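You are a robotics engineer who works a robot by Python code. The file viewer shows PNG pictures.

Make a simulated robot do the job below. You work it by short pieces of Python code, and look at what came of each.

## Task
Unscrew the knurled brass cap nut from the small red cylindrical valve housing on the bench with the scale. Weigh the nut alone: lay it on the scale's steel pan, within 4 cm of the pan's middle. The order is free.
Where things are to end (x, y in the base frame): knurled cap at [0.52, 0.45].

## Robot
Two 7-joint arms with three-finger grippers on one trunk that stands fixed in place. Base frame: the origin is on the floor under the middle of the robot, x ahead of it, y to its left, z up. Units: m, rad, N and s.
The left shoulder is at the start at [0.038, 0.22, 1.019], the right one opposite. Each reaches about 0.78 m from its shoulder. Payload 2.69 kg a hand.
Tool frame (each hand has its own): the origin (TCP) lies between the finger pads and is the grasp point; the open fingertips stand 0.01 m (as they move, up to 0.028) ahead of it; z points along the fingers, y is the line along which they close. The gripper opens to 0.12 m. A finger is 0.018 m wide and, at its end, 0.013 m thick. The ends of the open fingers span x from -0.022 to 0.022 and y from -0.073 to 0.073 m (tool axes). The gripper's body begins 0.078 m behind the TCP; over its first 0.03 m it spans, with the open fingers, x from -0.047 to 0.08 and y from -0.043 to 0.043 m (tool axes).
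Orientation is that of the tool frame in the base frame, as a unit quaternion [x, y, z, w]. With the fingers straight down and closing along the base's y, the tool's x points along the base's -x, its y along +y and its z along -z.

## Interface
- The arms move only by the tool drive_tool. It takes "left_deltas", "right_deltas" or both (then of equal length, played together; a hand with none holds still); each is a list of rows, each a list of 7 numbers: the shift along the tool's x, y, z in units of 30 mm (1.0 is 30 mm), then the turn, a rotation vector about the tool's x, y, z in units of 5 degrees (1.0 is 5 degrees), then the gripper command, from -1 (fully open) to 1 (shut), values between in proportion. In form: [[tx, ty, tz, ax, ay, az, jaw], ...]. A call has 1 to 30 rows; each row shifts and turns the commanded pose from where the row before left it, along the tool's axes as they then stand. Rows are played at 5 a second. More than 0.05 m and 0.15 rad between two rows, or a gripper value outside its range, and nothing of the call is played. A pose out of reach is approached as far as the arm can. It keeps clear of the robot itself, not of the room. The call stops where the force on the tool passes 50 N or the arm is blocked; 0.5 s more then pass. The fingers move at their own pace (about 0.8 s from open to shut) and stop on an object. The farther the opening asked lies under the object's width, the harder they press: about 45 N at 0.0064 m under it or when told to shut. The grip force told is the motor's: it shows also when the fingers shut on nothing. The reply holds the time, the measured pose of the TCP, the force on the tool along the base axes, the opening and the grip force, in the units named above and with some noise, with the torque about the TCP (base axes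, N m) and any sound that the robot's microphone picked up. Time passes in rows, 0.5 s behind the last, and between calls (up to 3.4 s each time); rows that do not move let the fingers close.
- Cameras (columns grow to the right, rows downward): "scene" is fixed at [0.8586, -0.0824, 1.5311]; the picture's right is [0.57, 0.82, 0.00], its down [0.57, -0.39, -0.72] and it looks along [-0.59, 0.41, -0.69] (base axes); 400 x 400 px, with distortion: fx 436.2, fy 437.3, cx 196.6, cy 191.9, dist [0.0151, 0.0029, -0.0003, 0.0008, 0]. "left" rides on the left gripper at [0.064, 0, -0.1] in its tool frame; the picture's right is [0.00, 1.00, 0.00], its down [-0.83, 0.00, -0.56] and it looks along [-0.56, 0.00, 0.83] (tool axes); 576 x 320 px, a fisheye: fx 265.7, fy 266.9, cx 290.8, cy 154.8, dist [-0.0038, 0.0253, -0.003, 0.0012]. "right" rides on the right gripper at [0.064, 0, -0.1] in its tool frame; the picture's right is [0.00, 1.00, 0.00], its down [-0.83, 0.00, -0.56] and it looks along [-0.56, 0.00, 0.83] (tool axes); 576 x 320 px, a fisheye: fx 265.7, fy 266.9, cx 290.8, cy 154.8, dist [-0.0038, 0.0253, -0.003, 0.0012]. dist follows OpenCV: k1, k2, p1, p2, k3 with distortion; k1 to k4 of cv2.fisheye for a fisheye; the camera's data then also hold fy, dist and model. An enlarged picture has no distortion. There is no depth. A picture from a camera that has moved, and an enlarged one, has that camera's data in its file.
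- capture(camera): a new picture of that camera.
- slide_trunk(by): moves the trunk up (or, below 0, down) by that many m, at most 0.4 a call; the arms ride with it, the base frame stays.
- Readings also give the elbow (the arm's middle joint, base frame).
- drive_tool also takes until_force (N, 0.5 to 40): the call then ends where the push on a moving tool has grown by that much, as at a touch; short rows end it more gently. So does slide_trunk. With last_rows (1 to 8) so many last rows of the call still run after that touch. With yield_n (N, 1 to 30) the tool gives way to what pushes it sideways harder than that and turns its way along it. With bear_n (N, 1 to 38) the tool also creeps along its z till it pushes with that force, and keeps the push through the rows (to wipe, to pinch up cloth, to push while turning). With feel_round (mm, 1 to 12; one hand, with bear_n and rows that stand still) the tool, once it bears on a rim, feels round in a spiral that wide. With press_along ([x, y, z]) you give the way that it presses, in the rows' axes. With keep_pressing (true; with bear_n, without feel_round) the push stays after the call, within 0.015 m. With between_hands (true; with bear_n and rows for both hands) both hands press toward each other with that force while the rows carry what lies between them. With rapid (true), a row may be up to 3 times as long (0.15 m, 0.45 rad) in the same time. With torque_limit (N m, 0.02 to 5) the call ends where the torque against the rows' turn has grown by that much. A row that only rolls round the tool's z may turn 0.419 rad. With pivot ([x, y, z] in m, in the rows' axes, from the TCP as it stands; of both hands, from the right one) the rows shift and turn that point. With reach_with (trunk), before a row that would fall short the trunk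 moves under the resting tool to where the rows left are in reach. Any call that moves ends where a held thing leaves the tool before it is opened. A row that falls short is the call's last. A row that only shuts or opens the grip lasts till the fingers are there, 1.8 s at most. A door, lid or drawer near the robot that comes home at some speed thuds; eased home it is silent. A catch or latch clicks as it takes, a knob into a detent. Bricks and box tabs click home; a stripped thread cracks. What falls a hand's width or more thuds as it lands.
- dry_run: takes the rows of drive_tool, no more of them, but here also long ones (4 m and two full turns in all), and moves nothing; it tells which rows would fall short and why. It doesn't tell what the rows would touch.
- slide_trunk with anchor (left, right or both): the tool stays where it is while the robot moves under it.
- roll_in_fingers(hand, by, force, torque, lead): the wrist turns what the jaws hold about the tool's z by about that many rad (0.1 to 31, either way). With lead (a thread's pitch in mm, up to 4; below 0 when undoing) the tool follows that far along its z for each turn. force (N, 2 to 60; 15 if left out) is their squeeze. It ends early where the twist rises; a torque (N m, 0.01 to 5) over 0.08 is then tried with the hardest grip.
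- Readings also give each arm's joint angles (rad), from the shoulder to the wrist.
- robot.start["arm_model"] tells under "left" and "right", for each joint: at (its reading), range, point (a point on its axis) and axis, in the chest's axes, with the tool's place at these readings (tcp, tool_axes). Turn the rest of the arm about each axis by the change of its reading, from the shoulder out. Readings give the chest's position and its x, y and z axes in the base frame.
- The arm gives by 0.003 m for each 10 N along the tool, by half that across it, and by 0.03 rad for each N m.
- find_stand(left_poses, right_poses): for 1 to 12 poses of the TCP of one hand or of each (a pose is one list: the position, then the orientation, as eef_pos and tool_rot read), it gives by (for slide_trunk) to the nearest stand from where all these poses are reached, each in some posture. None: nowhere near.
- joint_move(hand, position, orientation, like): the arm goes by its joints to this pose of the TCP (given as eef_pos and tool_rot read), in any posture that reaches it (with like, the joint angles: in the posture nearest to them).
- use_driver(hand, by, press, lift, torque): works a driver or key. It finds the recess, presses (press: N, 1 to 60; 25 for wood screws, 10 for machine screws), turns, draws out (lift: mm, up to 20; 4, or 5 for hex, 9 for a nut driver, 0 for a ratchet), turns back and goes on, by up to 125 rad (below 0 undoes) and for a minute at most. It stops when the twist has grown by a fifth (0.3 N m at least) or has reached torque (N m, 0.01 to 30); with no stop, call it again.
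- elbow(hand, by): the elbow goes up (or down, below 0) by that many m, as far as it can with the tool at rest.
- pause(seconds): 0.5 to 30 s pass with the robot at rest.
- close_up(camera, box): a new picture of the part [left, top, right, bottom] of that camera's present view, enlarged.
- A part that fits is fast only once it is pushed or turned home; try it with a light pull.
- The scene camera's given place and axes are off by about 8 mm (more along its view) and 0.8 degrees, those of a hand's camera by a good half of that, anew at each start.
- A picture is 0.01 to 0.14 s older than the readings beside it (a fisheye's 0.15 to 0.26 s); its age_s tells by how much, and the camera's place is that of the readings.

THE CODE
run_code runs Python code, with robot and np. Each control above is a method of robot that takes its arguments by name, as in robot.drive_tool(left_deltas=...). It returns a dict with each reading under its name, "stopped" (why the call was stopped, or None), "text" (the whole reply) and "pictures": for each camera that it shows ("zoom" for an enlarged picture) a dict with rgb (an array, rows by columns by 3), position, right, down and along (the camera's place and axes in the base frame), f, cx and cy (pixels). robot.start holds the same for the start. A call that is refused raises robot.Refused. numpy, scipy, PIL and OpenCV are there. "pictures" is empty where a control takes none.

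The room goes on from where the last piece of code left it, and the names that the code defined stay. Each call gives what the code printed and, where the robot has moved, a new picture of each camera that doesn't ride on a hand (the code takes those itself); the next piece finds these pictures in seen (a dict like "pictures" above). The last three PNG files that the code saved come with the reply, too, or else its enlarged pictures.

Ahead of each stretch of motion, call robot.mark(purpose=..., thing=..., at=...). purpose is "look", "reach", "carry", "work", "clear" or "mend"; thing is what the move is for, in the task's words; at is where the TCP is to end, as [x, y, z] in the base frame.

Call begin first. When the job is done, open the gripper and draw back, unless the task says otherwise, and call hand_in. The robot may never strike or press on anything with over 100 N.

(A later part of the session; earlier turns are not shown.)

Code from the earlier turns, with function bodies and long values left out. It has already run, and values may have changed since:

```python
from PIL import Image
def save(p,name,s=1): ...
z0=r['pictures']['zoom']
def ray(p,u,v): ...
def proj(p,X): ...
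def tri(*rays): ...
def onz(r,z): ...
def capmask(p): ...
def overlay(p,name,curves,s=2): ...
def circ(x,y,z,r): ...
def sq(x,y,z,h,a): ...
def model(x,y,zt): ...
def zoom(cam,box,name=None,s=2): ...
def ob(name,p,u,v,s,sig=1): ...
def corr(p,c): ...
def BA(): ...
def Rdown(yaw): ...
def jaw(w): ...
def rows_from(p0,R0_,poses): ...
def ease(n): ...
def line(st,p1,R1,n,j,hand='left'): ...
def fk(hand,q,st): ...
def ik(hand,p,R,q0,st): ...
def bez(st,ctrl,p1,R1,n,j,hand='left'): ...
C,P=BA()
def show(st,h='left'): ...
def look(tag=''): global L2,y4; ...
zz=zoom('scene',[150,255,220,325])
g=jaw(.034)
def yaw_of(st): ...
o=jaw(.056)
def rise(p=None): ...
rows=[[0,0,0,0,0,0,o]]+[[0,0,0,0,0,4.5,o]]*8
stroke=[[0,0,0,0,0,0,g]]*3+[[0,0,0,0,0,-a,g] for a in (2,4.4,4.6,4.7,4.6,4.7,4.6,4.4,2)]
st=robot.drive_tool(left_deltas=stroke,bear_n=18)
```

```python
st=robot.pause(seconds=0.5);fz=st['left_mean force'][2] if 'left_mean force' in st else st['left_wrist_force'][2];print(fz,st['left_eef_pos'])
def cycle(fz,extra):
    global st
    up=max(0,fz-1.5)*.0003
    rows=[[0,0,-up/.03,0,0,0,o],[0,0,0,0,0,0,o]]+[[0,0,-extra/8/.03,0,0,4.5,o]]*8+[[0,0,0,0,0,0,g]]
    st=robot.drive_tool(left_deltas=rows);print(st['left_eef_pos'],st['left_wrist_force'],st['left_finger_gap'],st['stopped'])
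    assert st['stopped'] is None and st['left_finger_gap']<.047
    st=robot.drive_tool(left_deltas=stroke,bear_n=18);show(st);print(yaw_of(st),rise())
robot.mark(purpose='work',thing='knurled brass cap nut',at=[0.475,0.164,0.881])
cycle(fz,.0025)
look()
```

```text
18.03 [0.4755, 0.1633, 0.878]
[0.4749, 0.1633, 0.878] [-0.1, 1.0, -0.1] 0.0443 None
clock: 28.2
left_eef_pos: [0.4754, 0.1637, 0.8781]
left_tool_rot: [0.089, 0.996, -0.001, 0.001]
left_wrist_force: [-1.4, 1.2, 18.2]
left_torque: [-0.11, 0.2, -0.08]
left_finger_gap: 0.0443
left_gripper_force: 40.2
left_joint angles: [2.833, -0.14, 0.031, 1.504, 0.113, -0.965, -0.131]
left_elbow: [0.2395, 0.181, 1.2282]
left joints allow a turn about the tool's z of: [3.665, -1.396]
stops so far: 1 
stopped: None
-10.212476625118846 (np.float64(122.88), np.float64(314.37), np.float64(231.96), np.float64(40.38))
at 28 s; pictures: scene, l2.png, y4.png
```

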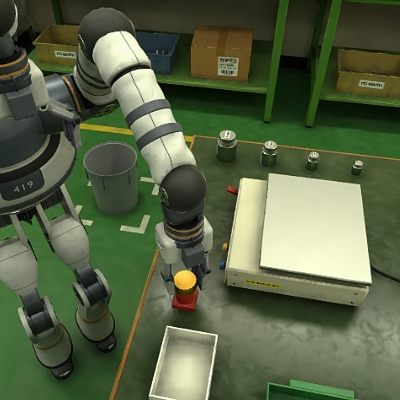

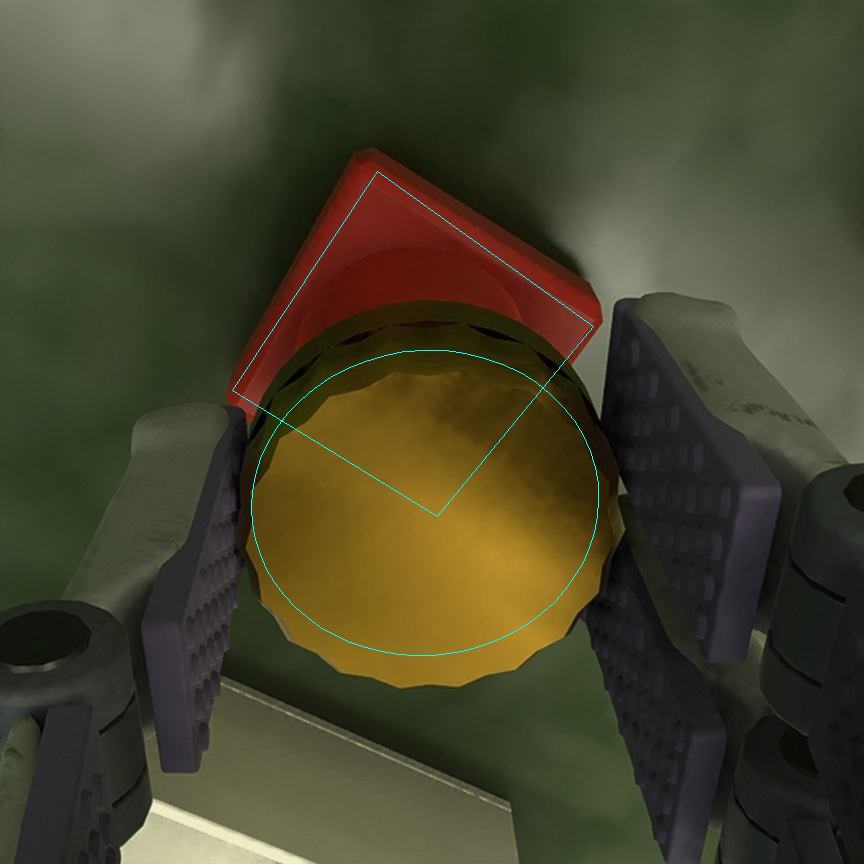

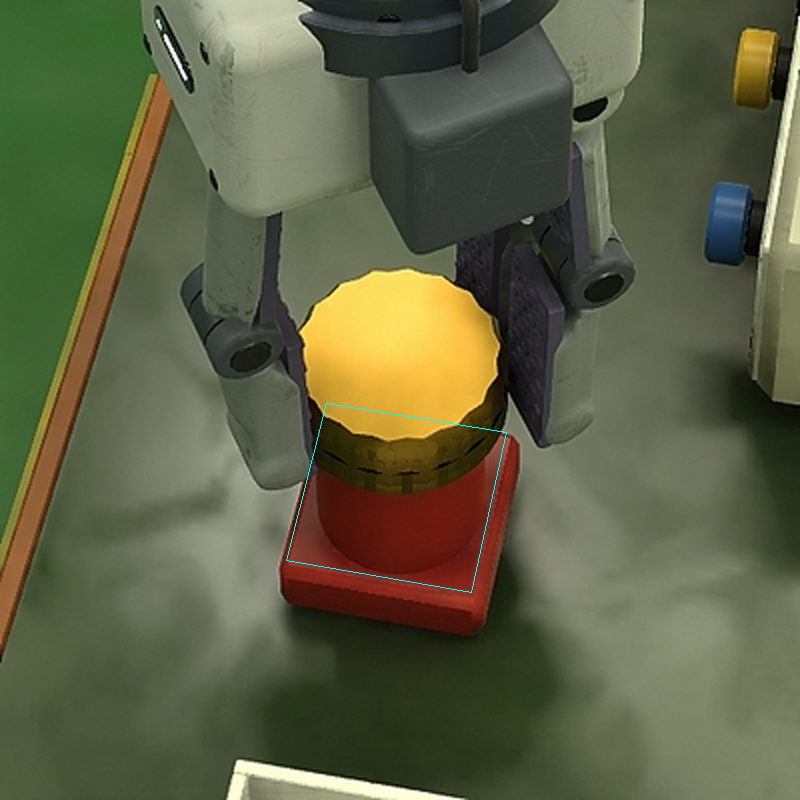

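```python
robot.mark(purpose='carry',thing='knurled brass cap nut',at=[0.517,0.448,0.915])
st=robot.drive_tool(left_deltas=[[0,0,-.003/.03,0,0,0,g]]*4);show(st)
zz2=zoom('scene',[150,255,220,325],'zz.png',2);print(rise(zz2))
look()
```

```text
clock: 29.2
left_eef_pos: [0.4734, 0.1635, 0.8834]
left_tool_rot: [0.087, 0.996, 0.0, 0.001]
left_wrist_force: [0.6, 1.2, 0.3]
left_torque: [-0.03, -0.02, 0.01]
left_finger_gap: 0.0443
left_gripper_force: 40.1
left_joint angles: [2.848, -0.141, 0.031, 1.506, 0.112, -0.979, -0.126]
left_elbow: [0.2333, 0.1778, 1.2318]
left joints allow a turn about the tool's z of: [3.665, -1.396]
stops so far: 1 
stopped: None
(np.float64(124.87), np.float64(312.64), np.float64(227.34), np.float64(41.8))
at 29 s; pictures: scene, zz.png, l2.png, y4.png
```

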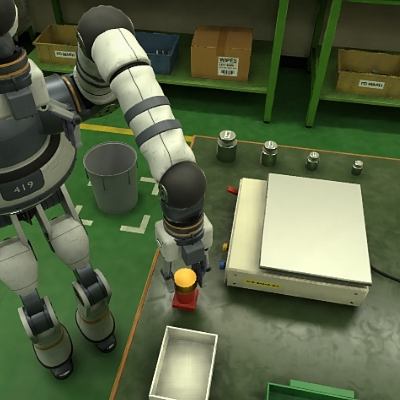

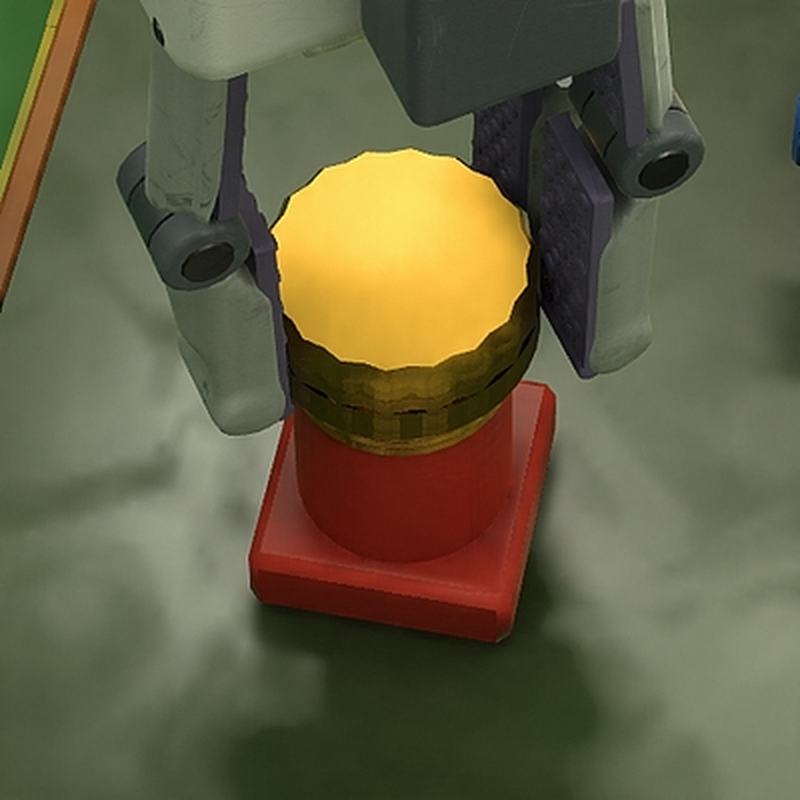

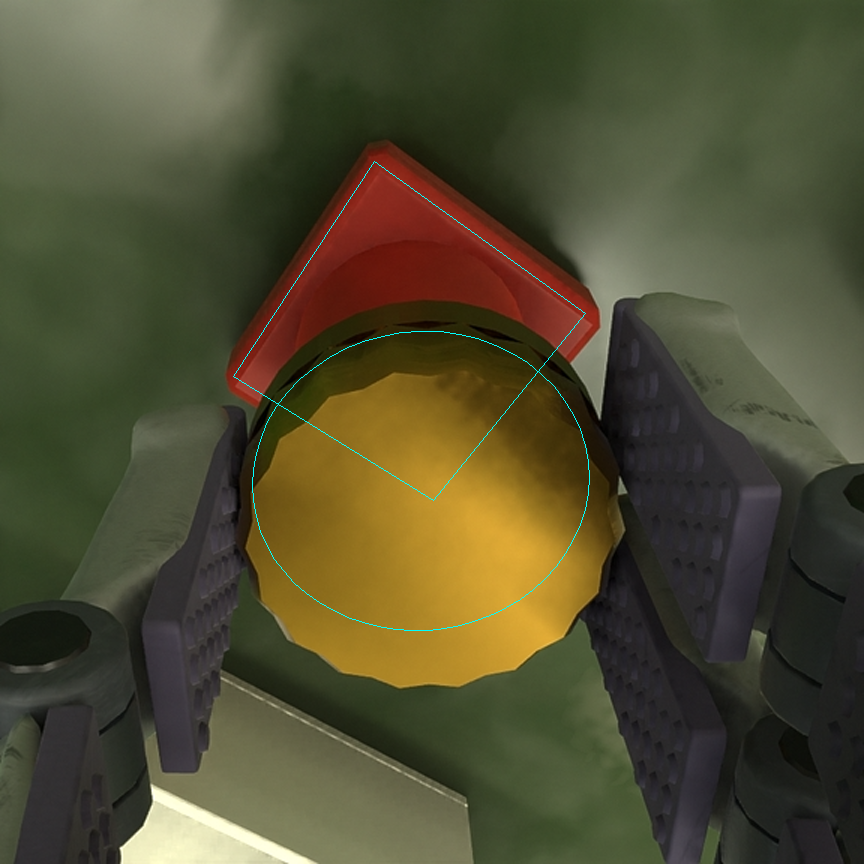

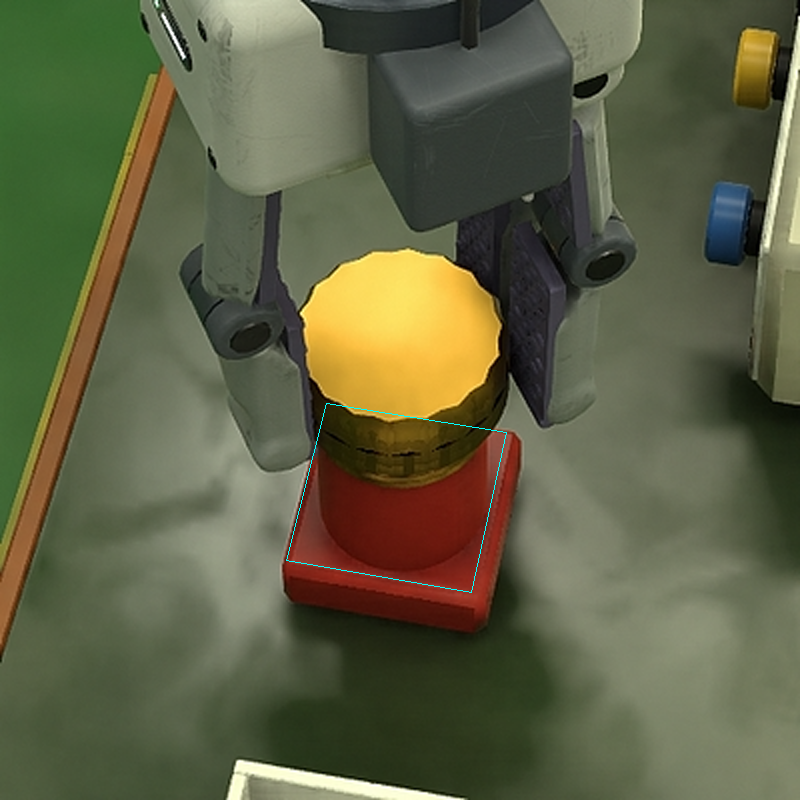

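```python
st=robot.drive_tool(left_deltas=[[0,0,-d/.03,0,0,0,g] for d in(.004,.006,.01,.015)]);show(st)
zz2=zoom('scene',[140,235,230,325],'zz.png',2)
rows=bez(st,[[.474,.165,.975],[.512,.42,.975]],[.517,.448,.928],Rdown(0),15,g)
print(robot.dry_run(left_deltas=rows+[[0,0,.6,0,0,0,g]])['text']);print(np.linalg.norm(np.array(rows)[:,:3],axis=1).round(2))
```

```text
clock: 30.6
left_eef_pos: [0.4754, 0.1629, 0.9173]
left_tool_rot: [0.087, 0.996, 0.0, 0.001]
left_wrist_force: [-0.4, 0.2, 0.2]
left_torque: [0.01, 0.02, 0.01]
left_finger_gap: 0.0443
left_gripper_force: 40.0
left_joint angles: [2.897, -0.136, 0.033, 1.452, 0.106, -1.08, -0.119]
left_elbow: [0.2233, 0.1804, 1.2412]
left joints allow a turn about the tool's z of: [3.491, -3.316]
stops so far: 1 
stopped: None
every row is in reach
[0.17 0.35 0.54 0.69 0.82 0.92 0.99 1.02 1.01 0.97 0.89 0.78 0.64 0.41
 0.17]
at 31 s; pictures: scene, zz.png
```

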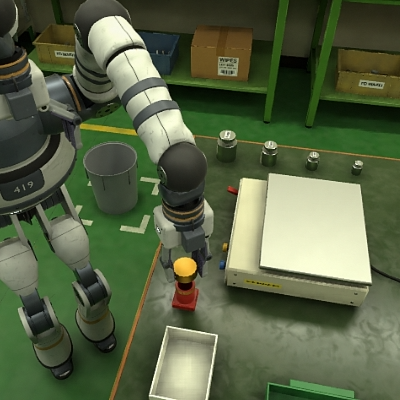

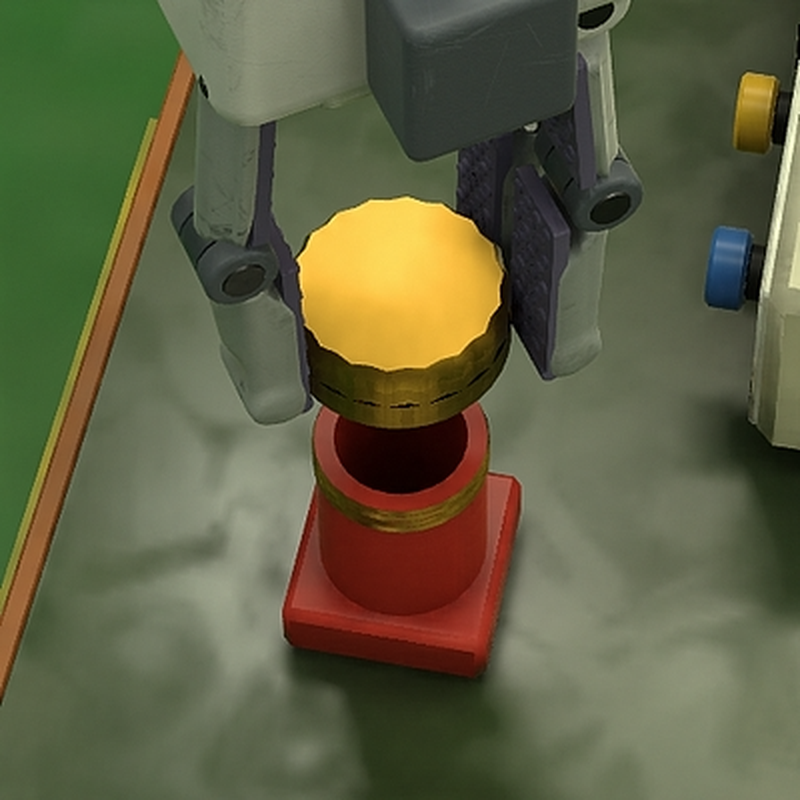

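```python
robot.mark(purpose='carry',thing='knurled brass cap nut',at=[0.517,0.448,0.915])
st=robot.drive_tool(left_deltas=rows);show(st)
p=np.array(st['left_eef_pos'])
assert st['stopped'] is None and np.linalg.norm(p-[.517,.448,.928])<.006
st=robot.drive_tool(left_deltas=[[0,0,.002/.03,0,0,0,g]]*10,until_force=2.5);show(st)
zz2=zoom('scene',[250,150,380,280],'zz.png',2)
z2b=zoom('right',[440,75,540,165],'z2.png',1)
```

```text
clock: 34.2
left_eef_pos: [0.5169, 0.4466, 0.9268]
left_tool_rot: [0.0, 1.0, 0.002, -0.001]
left_wrist_force: [-0.1, -0.3, -0.4]
left_torque: [-0.01, -0.02, 0.03]
left_finger_gap: 0.0443
left_gripper_force: 39.9
left_joint angles: [2.571, 0.382, -0.209, 0.73, -0.056, -1.431, -0.421]
left_elbow: [0.2702, 0.334, 1.1569]
left joints allow a turn about the tool's z of: [2.793, -3.665]
stops so far: 1 
stopped: None
clock: 36.5
left_eef_pos: [0.5166, 0.448, 0.9154]
left_tool_rot: [0.0, 1.0, 0.002, -0.001]
left_wrist_force: [0.8, 0.3, 1.0]
left_torque: [-0.05, 0.01, -0.02]
left_finger_gap: 0.0443
left_gripper_force: 39.9
left_joint angles: [2.555, 0.386, -0.206, 0.742, -0.054, -1.403, -0.422]
left_elbow: [0.2722, 0.3354, 1.1517]
left joints allow a turn about the tool's z of: [2.793, -3.665]
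stops so far: 1
stopped in row 9 (left hand): the force on the tool changed by as much as was asked; the commanded pose now lies on the row's line, as far along as the tool got 
stopped: stopped in row 9 (left hand): the force on the tool changed by as much as was asked; the commanded pose now lies on the row's line, as far along as the tool got
at 37 s; pictures: scene, zz.png, z2.png
```

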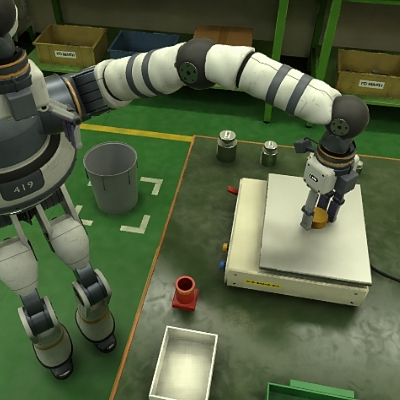

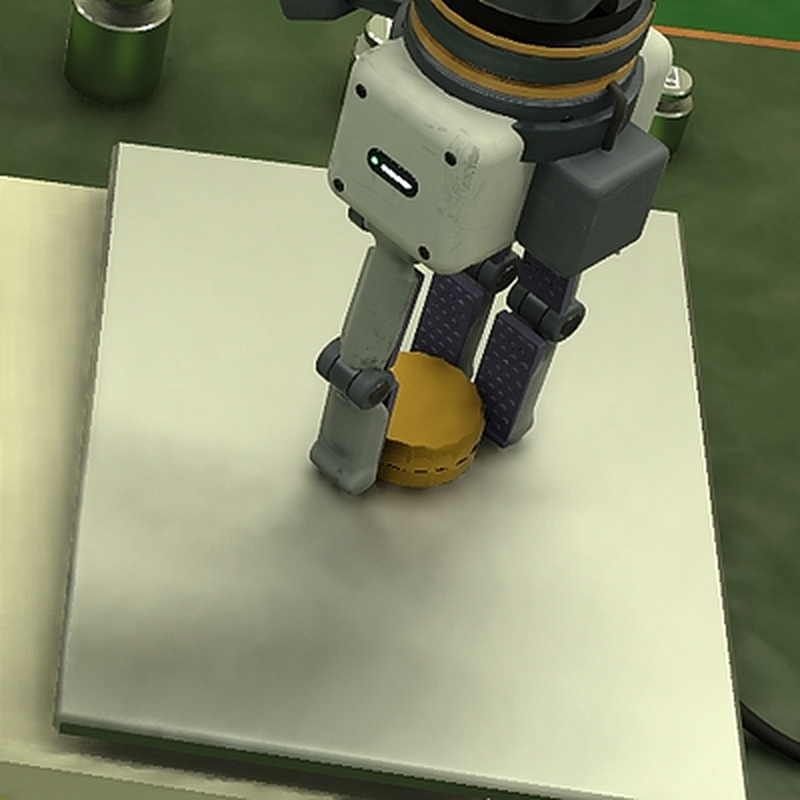

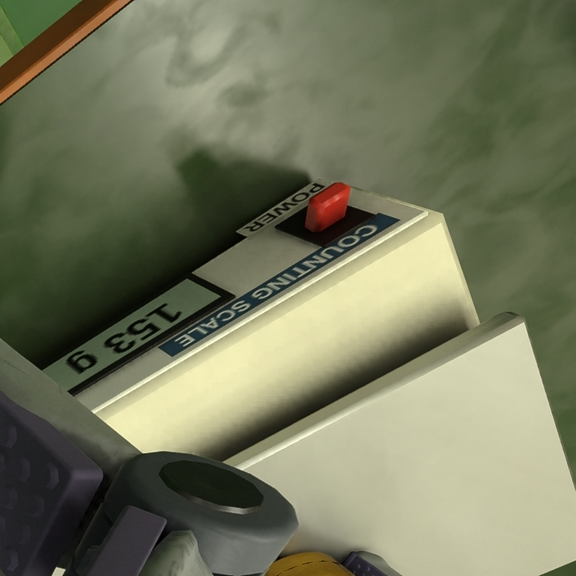

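```python
end=[.44,.41,1.03]
robot.mark(purpose='clear',thing='knurled brass cap nut',at=end)
rows=[[0,0,0,0,0,0,jaw(.07)]]+bez(st,[[.516,.448,1.0]],end,Rdown(0),8,-1)
d=robot.dry_run(left_deltas=rows)['text'];print(d)
assert 'every row' in d
st=robot.drive_tool(left_deltas=rows);show(st)
st=robot.pause(seconds=1.5)
zz2=zoom('scene',[250,150,380,280],'zz.png',2)
z2b=zoom('right',[440,75,540,165]);Image.fromarray(z2b['rgb']).rotate(150).save('z2.png')
zz3=zoom('scene',[140,240,230,330]);overlay(corr(zz3,C[0]),'y4.png',[sq(.4731,.1625,.8107,.02,np.pi/4)],2)
```

```text
every row is in reach
clock: 39.3
left_eef_pos: [0.4393, 0.4125, 1.0306]
left_tool_rot: [-0.001, 1.0, -0.001, 0.001]
left_wrist_force: [0.8, -0.4, 0.5]
left_torque: [0.03, 0.01, 0.0]
left_finger_gap: 0.1203
left_gripper_force: 0.0
left_joint angles: [2.953, 0.129, -0.56, 1.143, 0.188, -1.468, -0.565]
left_elbow: [0.2062, 0.2745, 1.2492]
left joints allow a turn about the tool's z of: [2.443, -4.014]
stops so far: 1 
stopped: None
at 41 s; pictures: scene, zz.png, z2.png, y4.png
```

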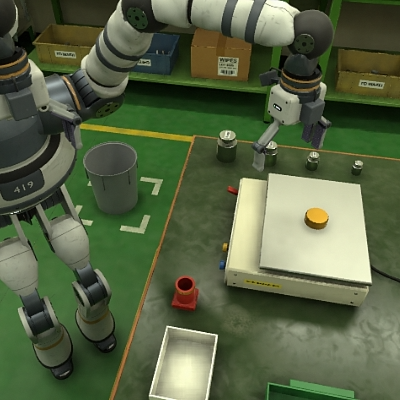

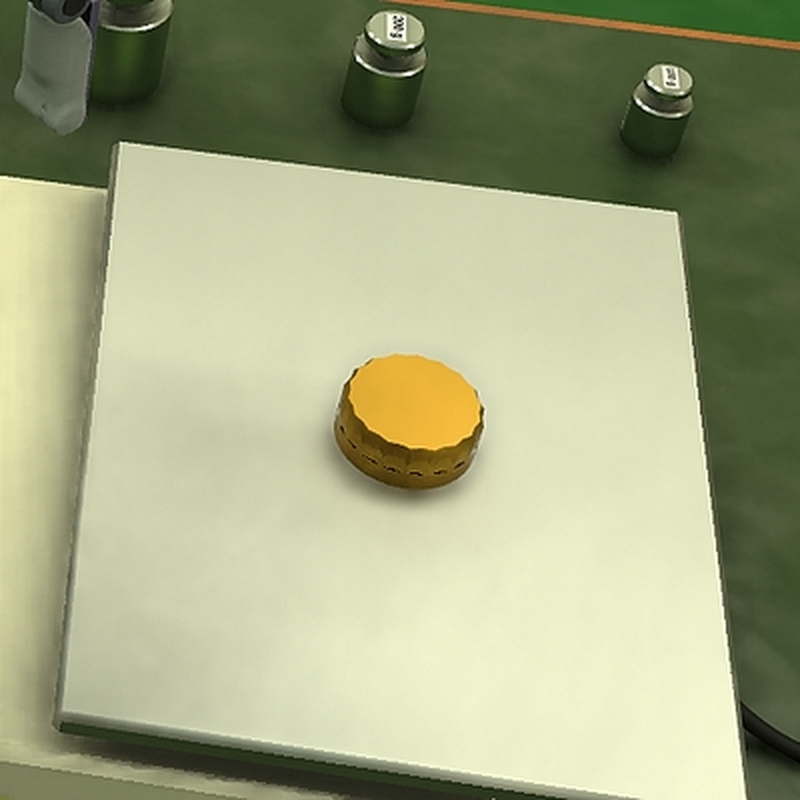

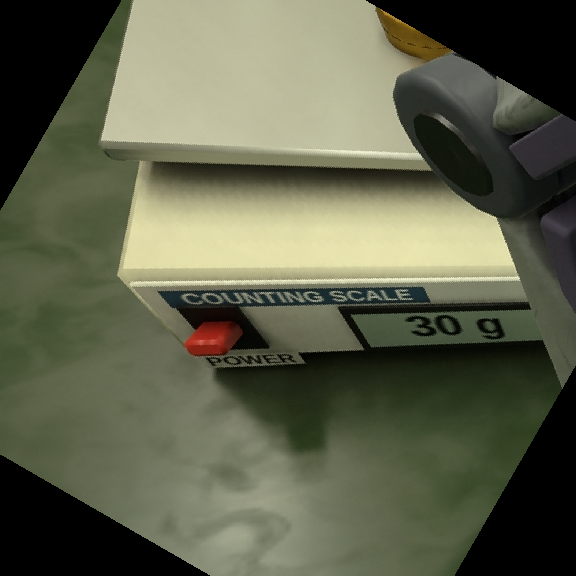

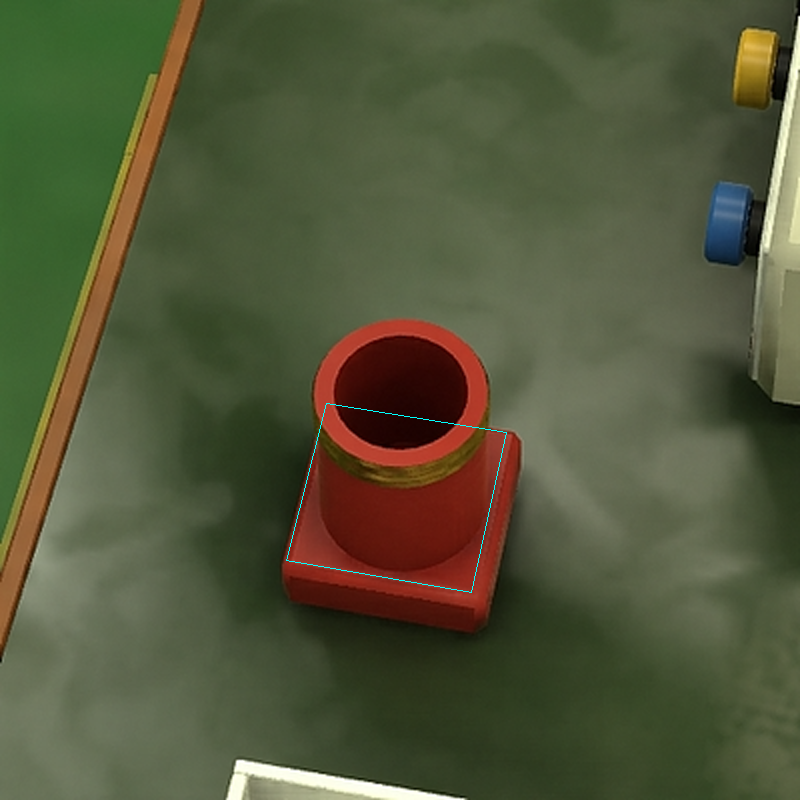

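```python
X=onz(ray(corr(zz2,C[0]),416/2,401/2),.884+.018);m=np.mean([P['p'+k] for k in 'abcd'],0)
print(X,m,np.linalg.norm((X-m)[:2]),np.linalg.norm(X[:2]-[.52,.45]))
```

```text
[0.51713155 0.44851041 0.902     ] [0.51555881 0.44608015 0.88394268] 0.002894769566105177 0.0032321660535261287
at 41 s; pictures: none, as the robot has not moved
```

Request:
hand_in()

```text
Handed in.
```

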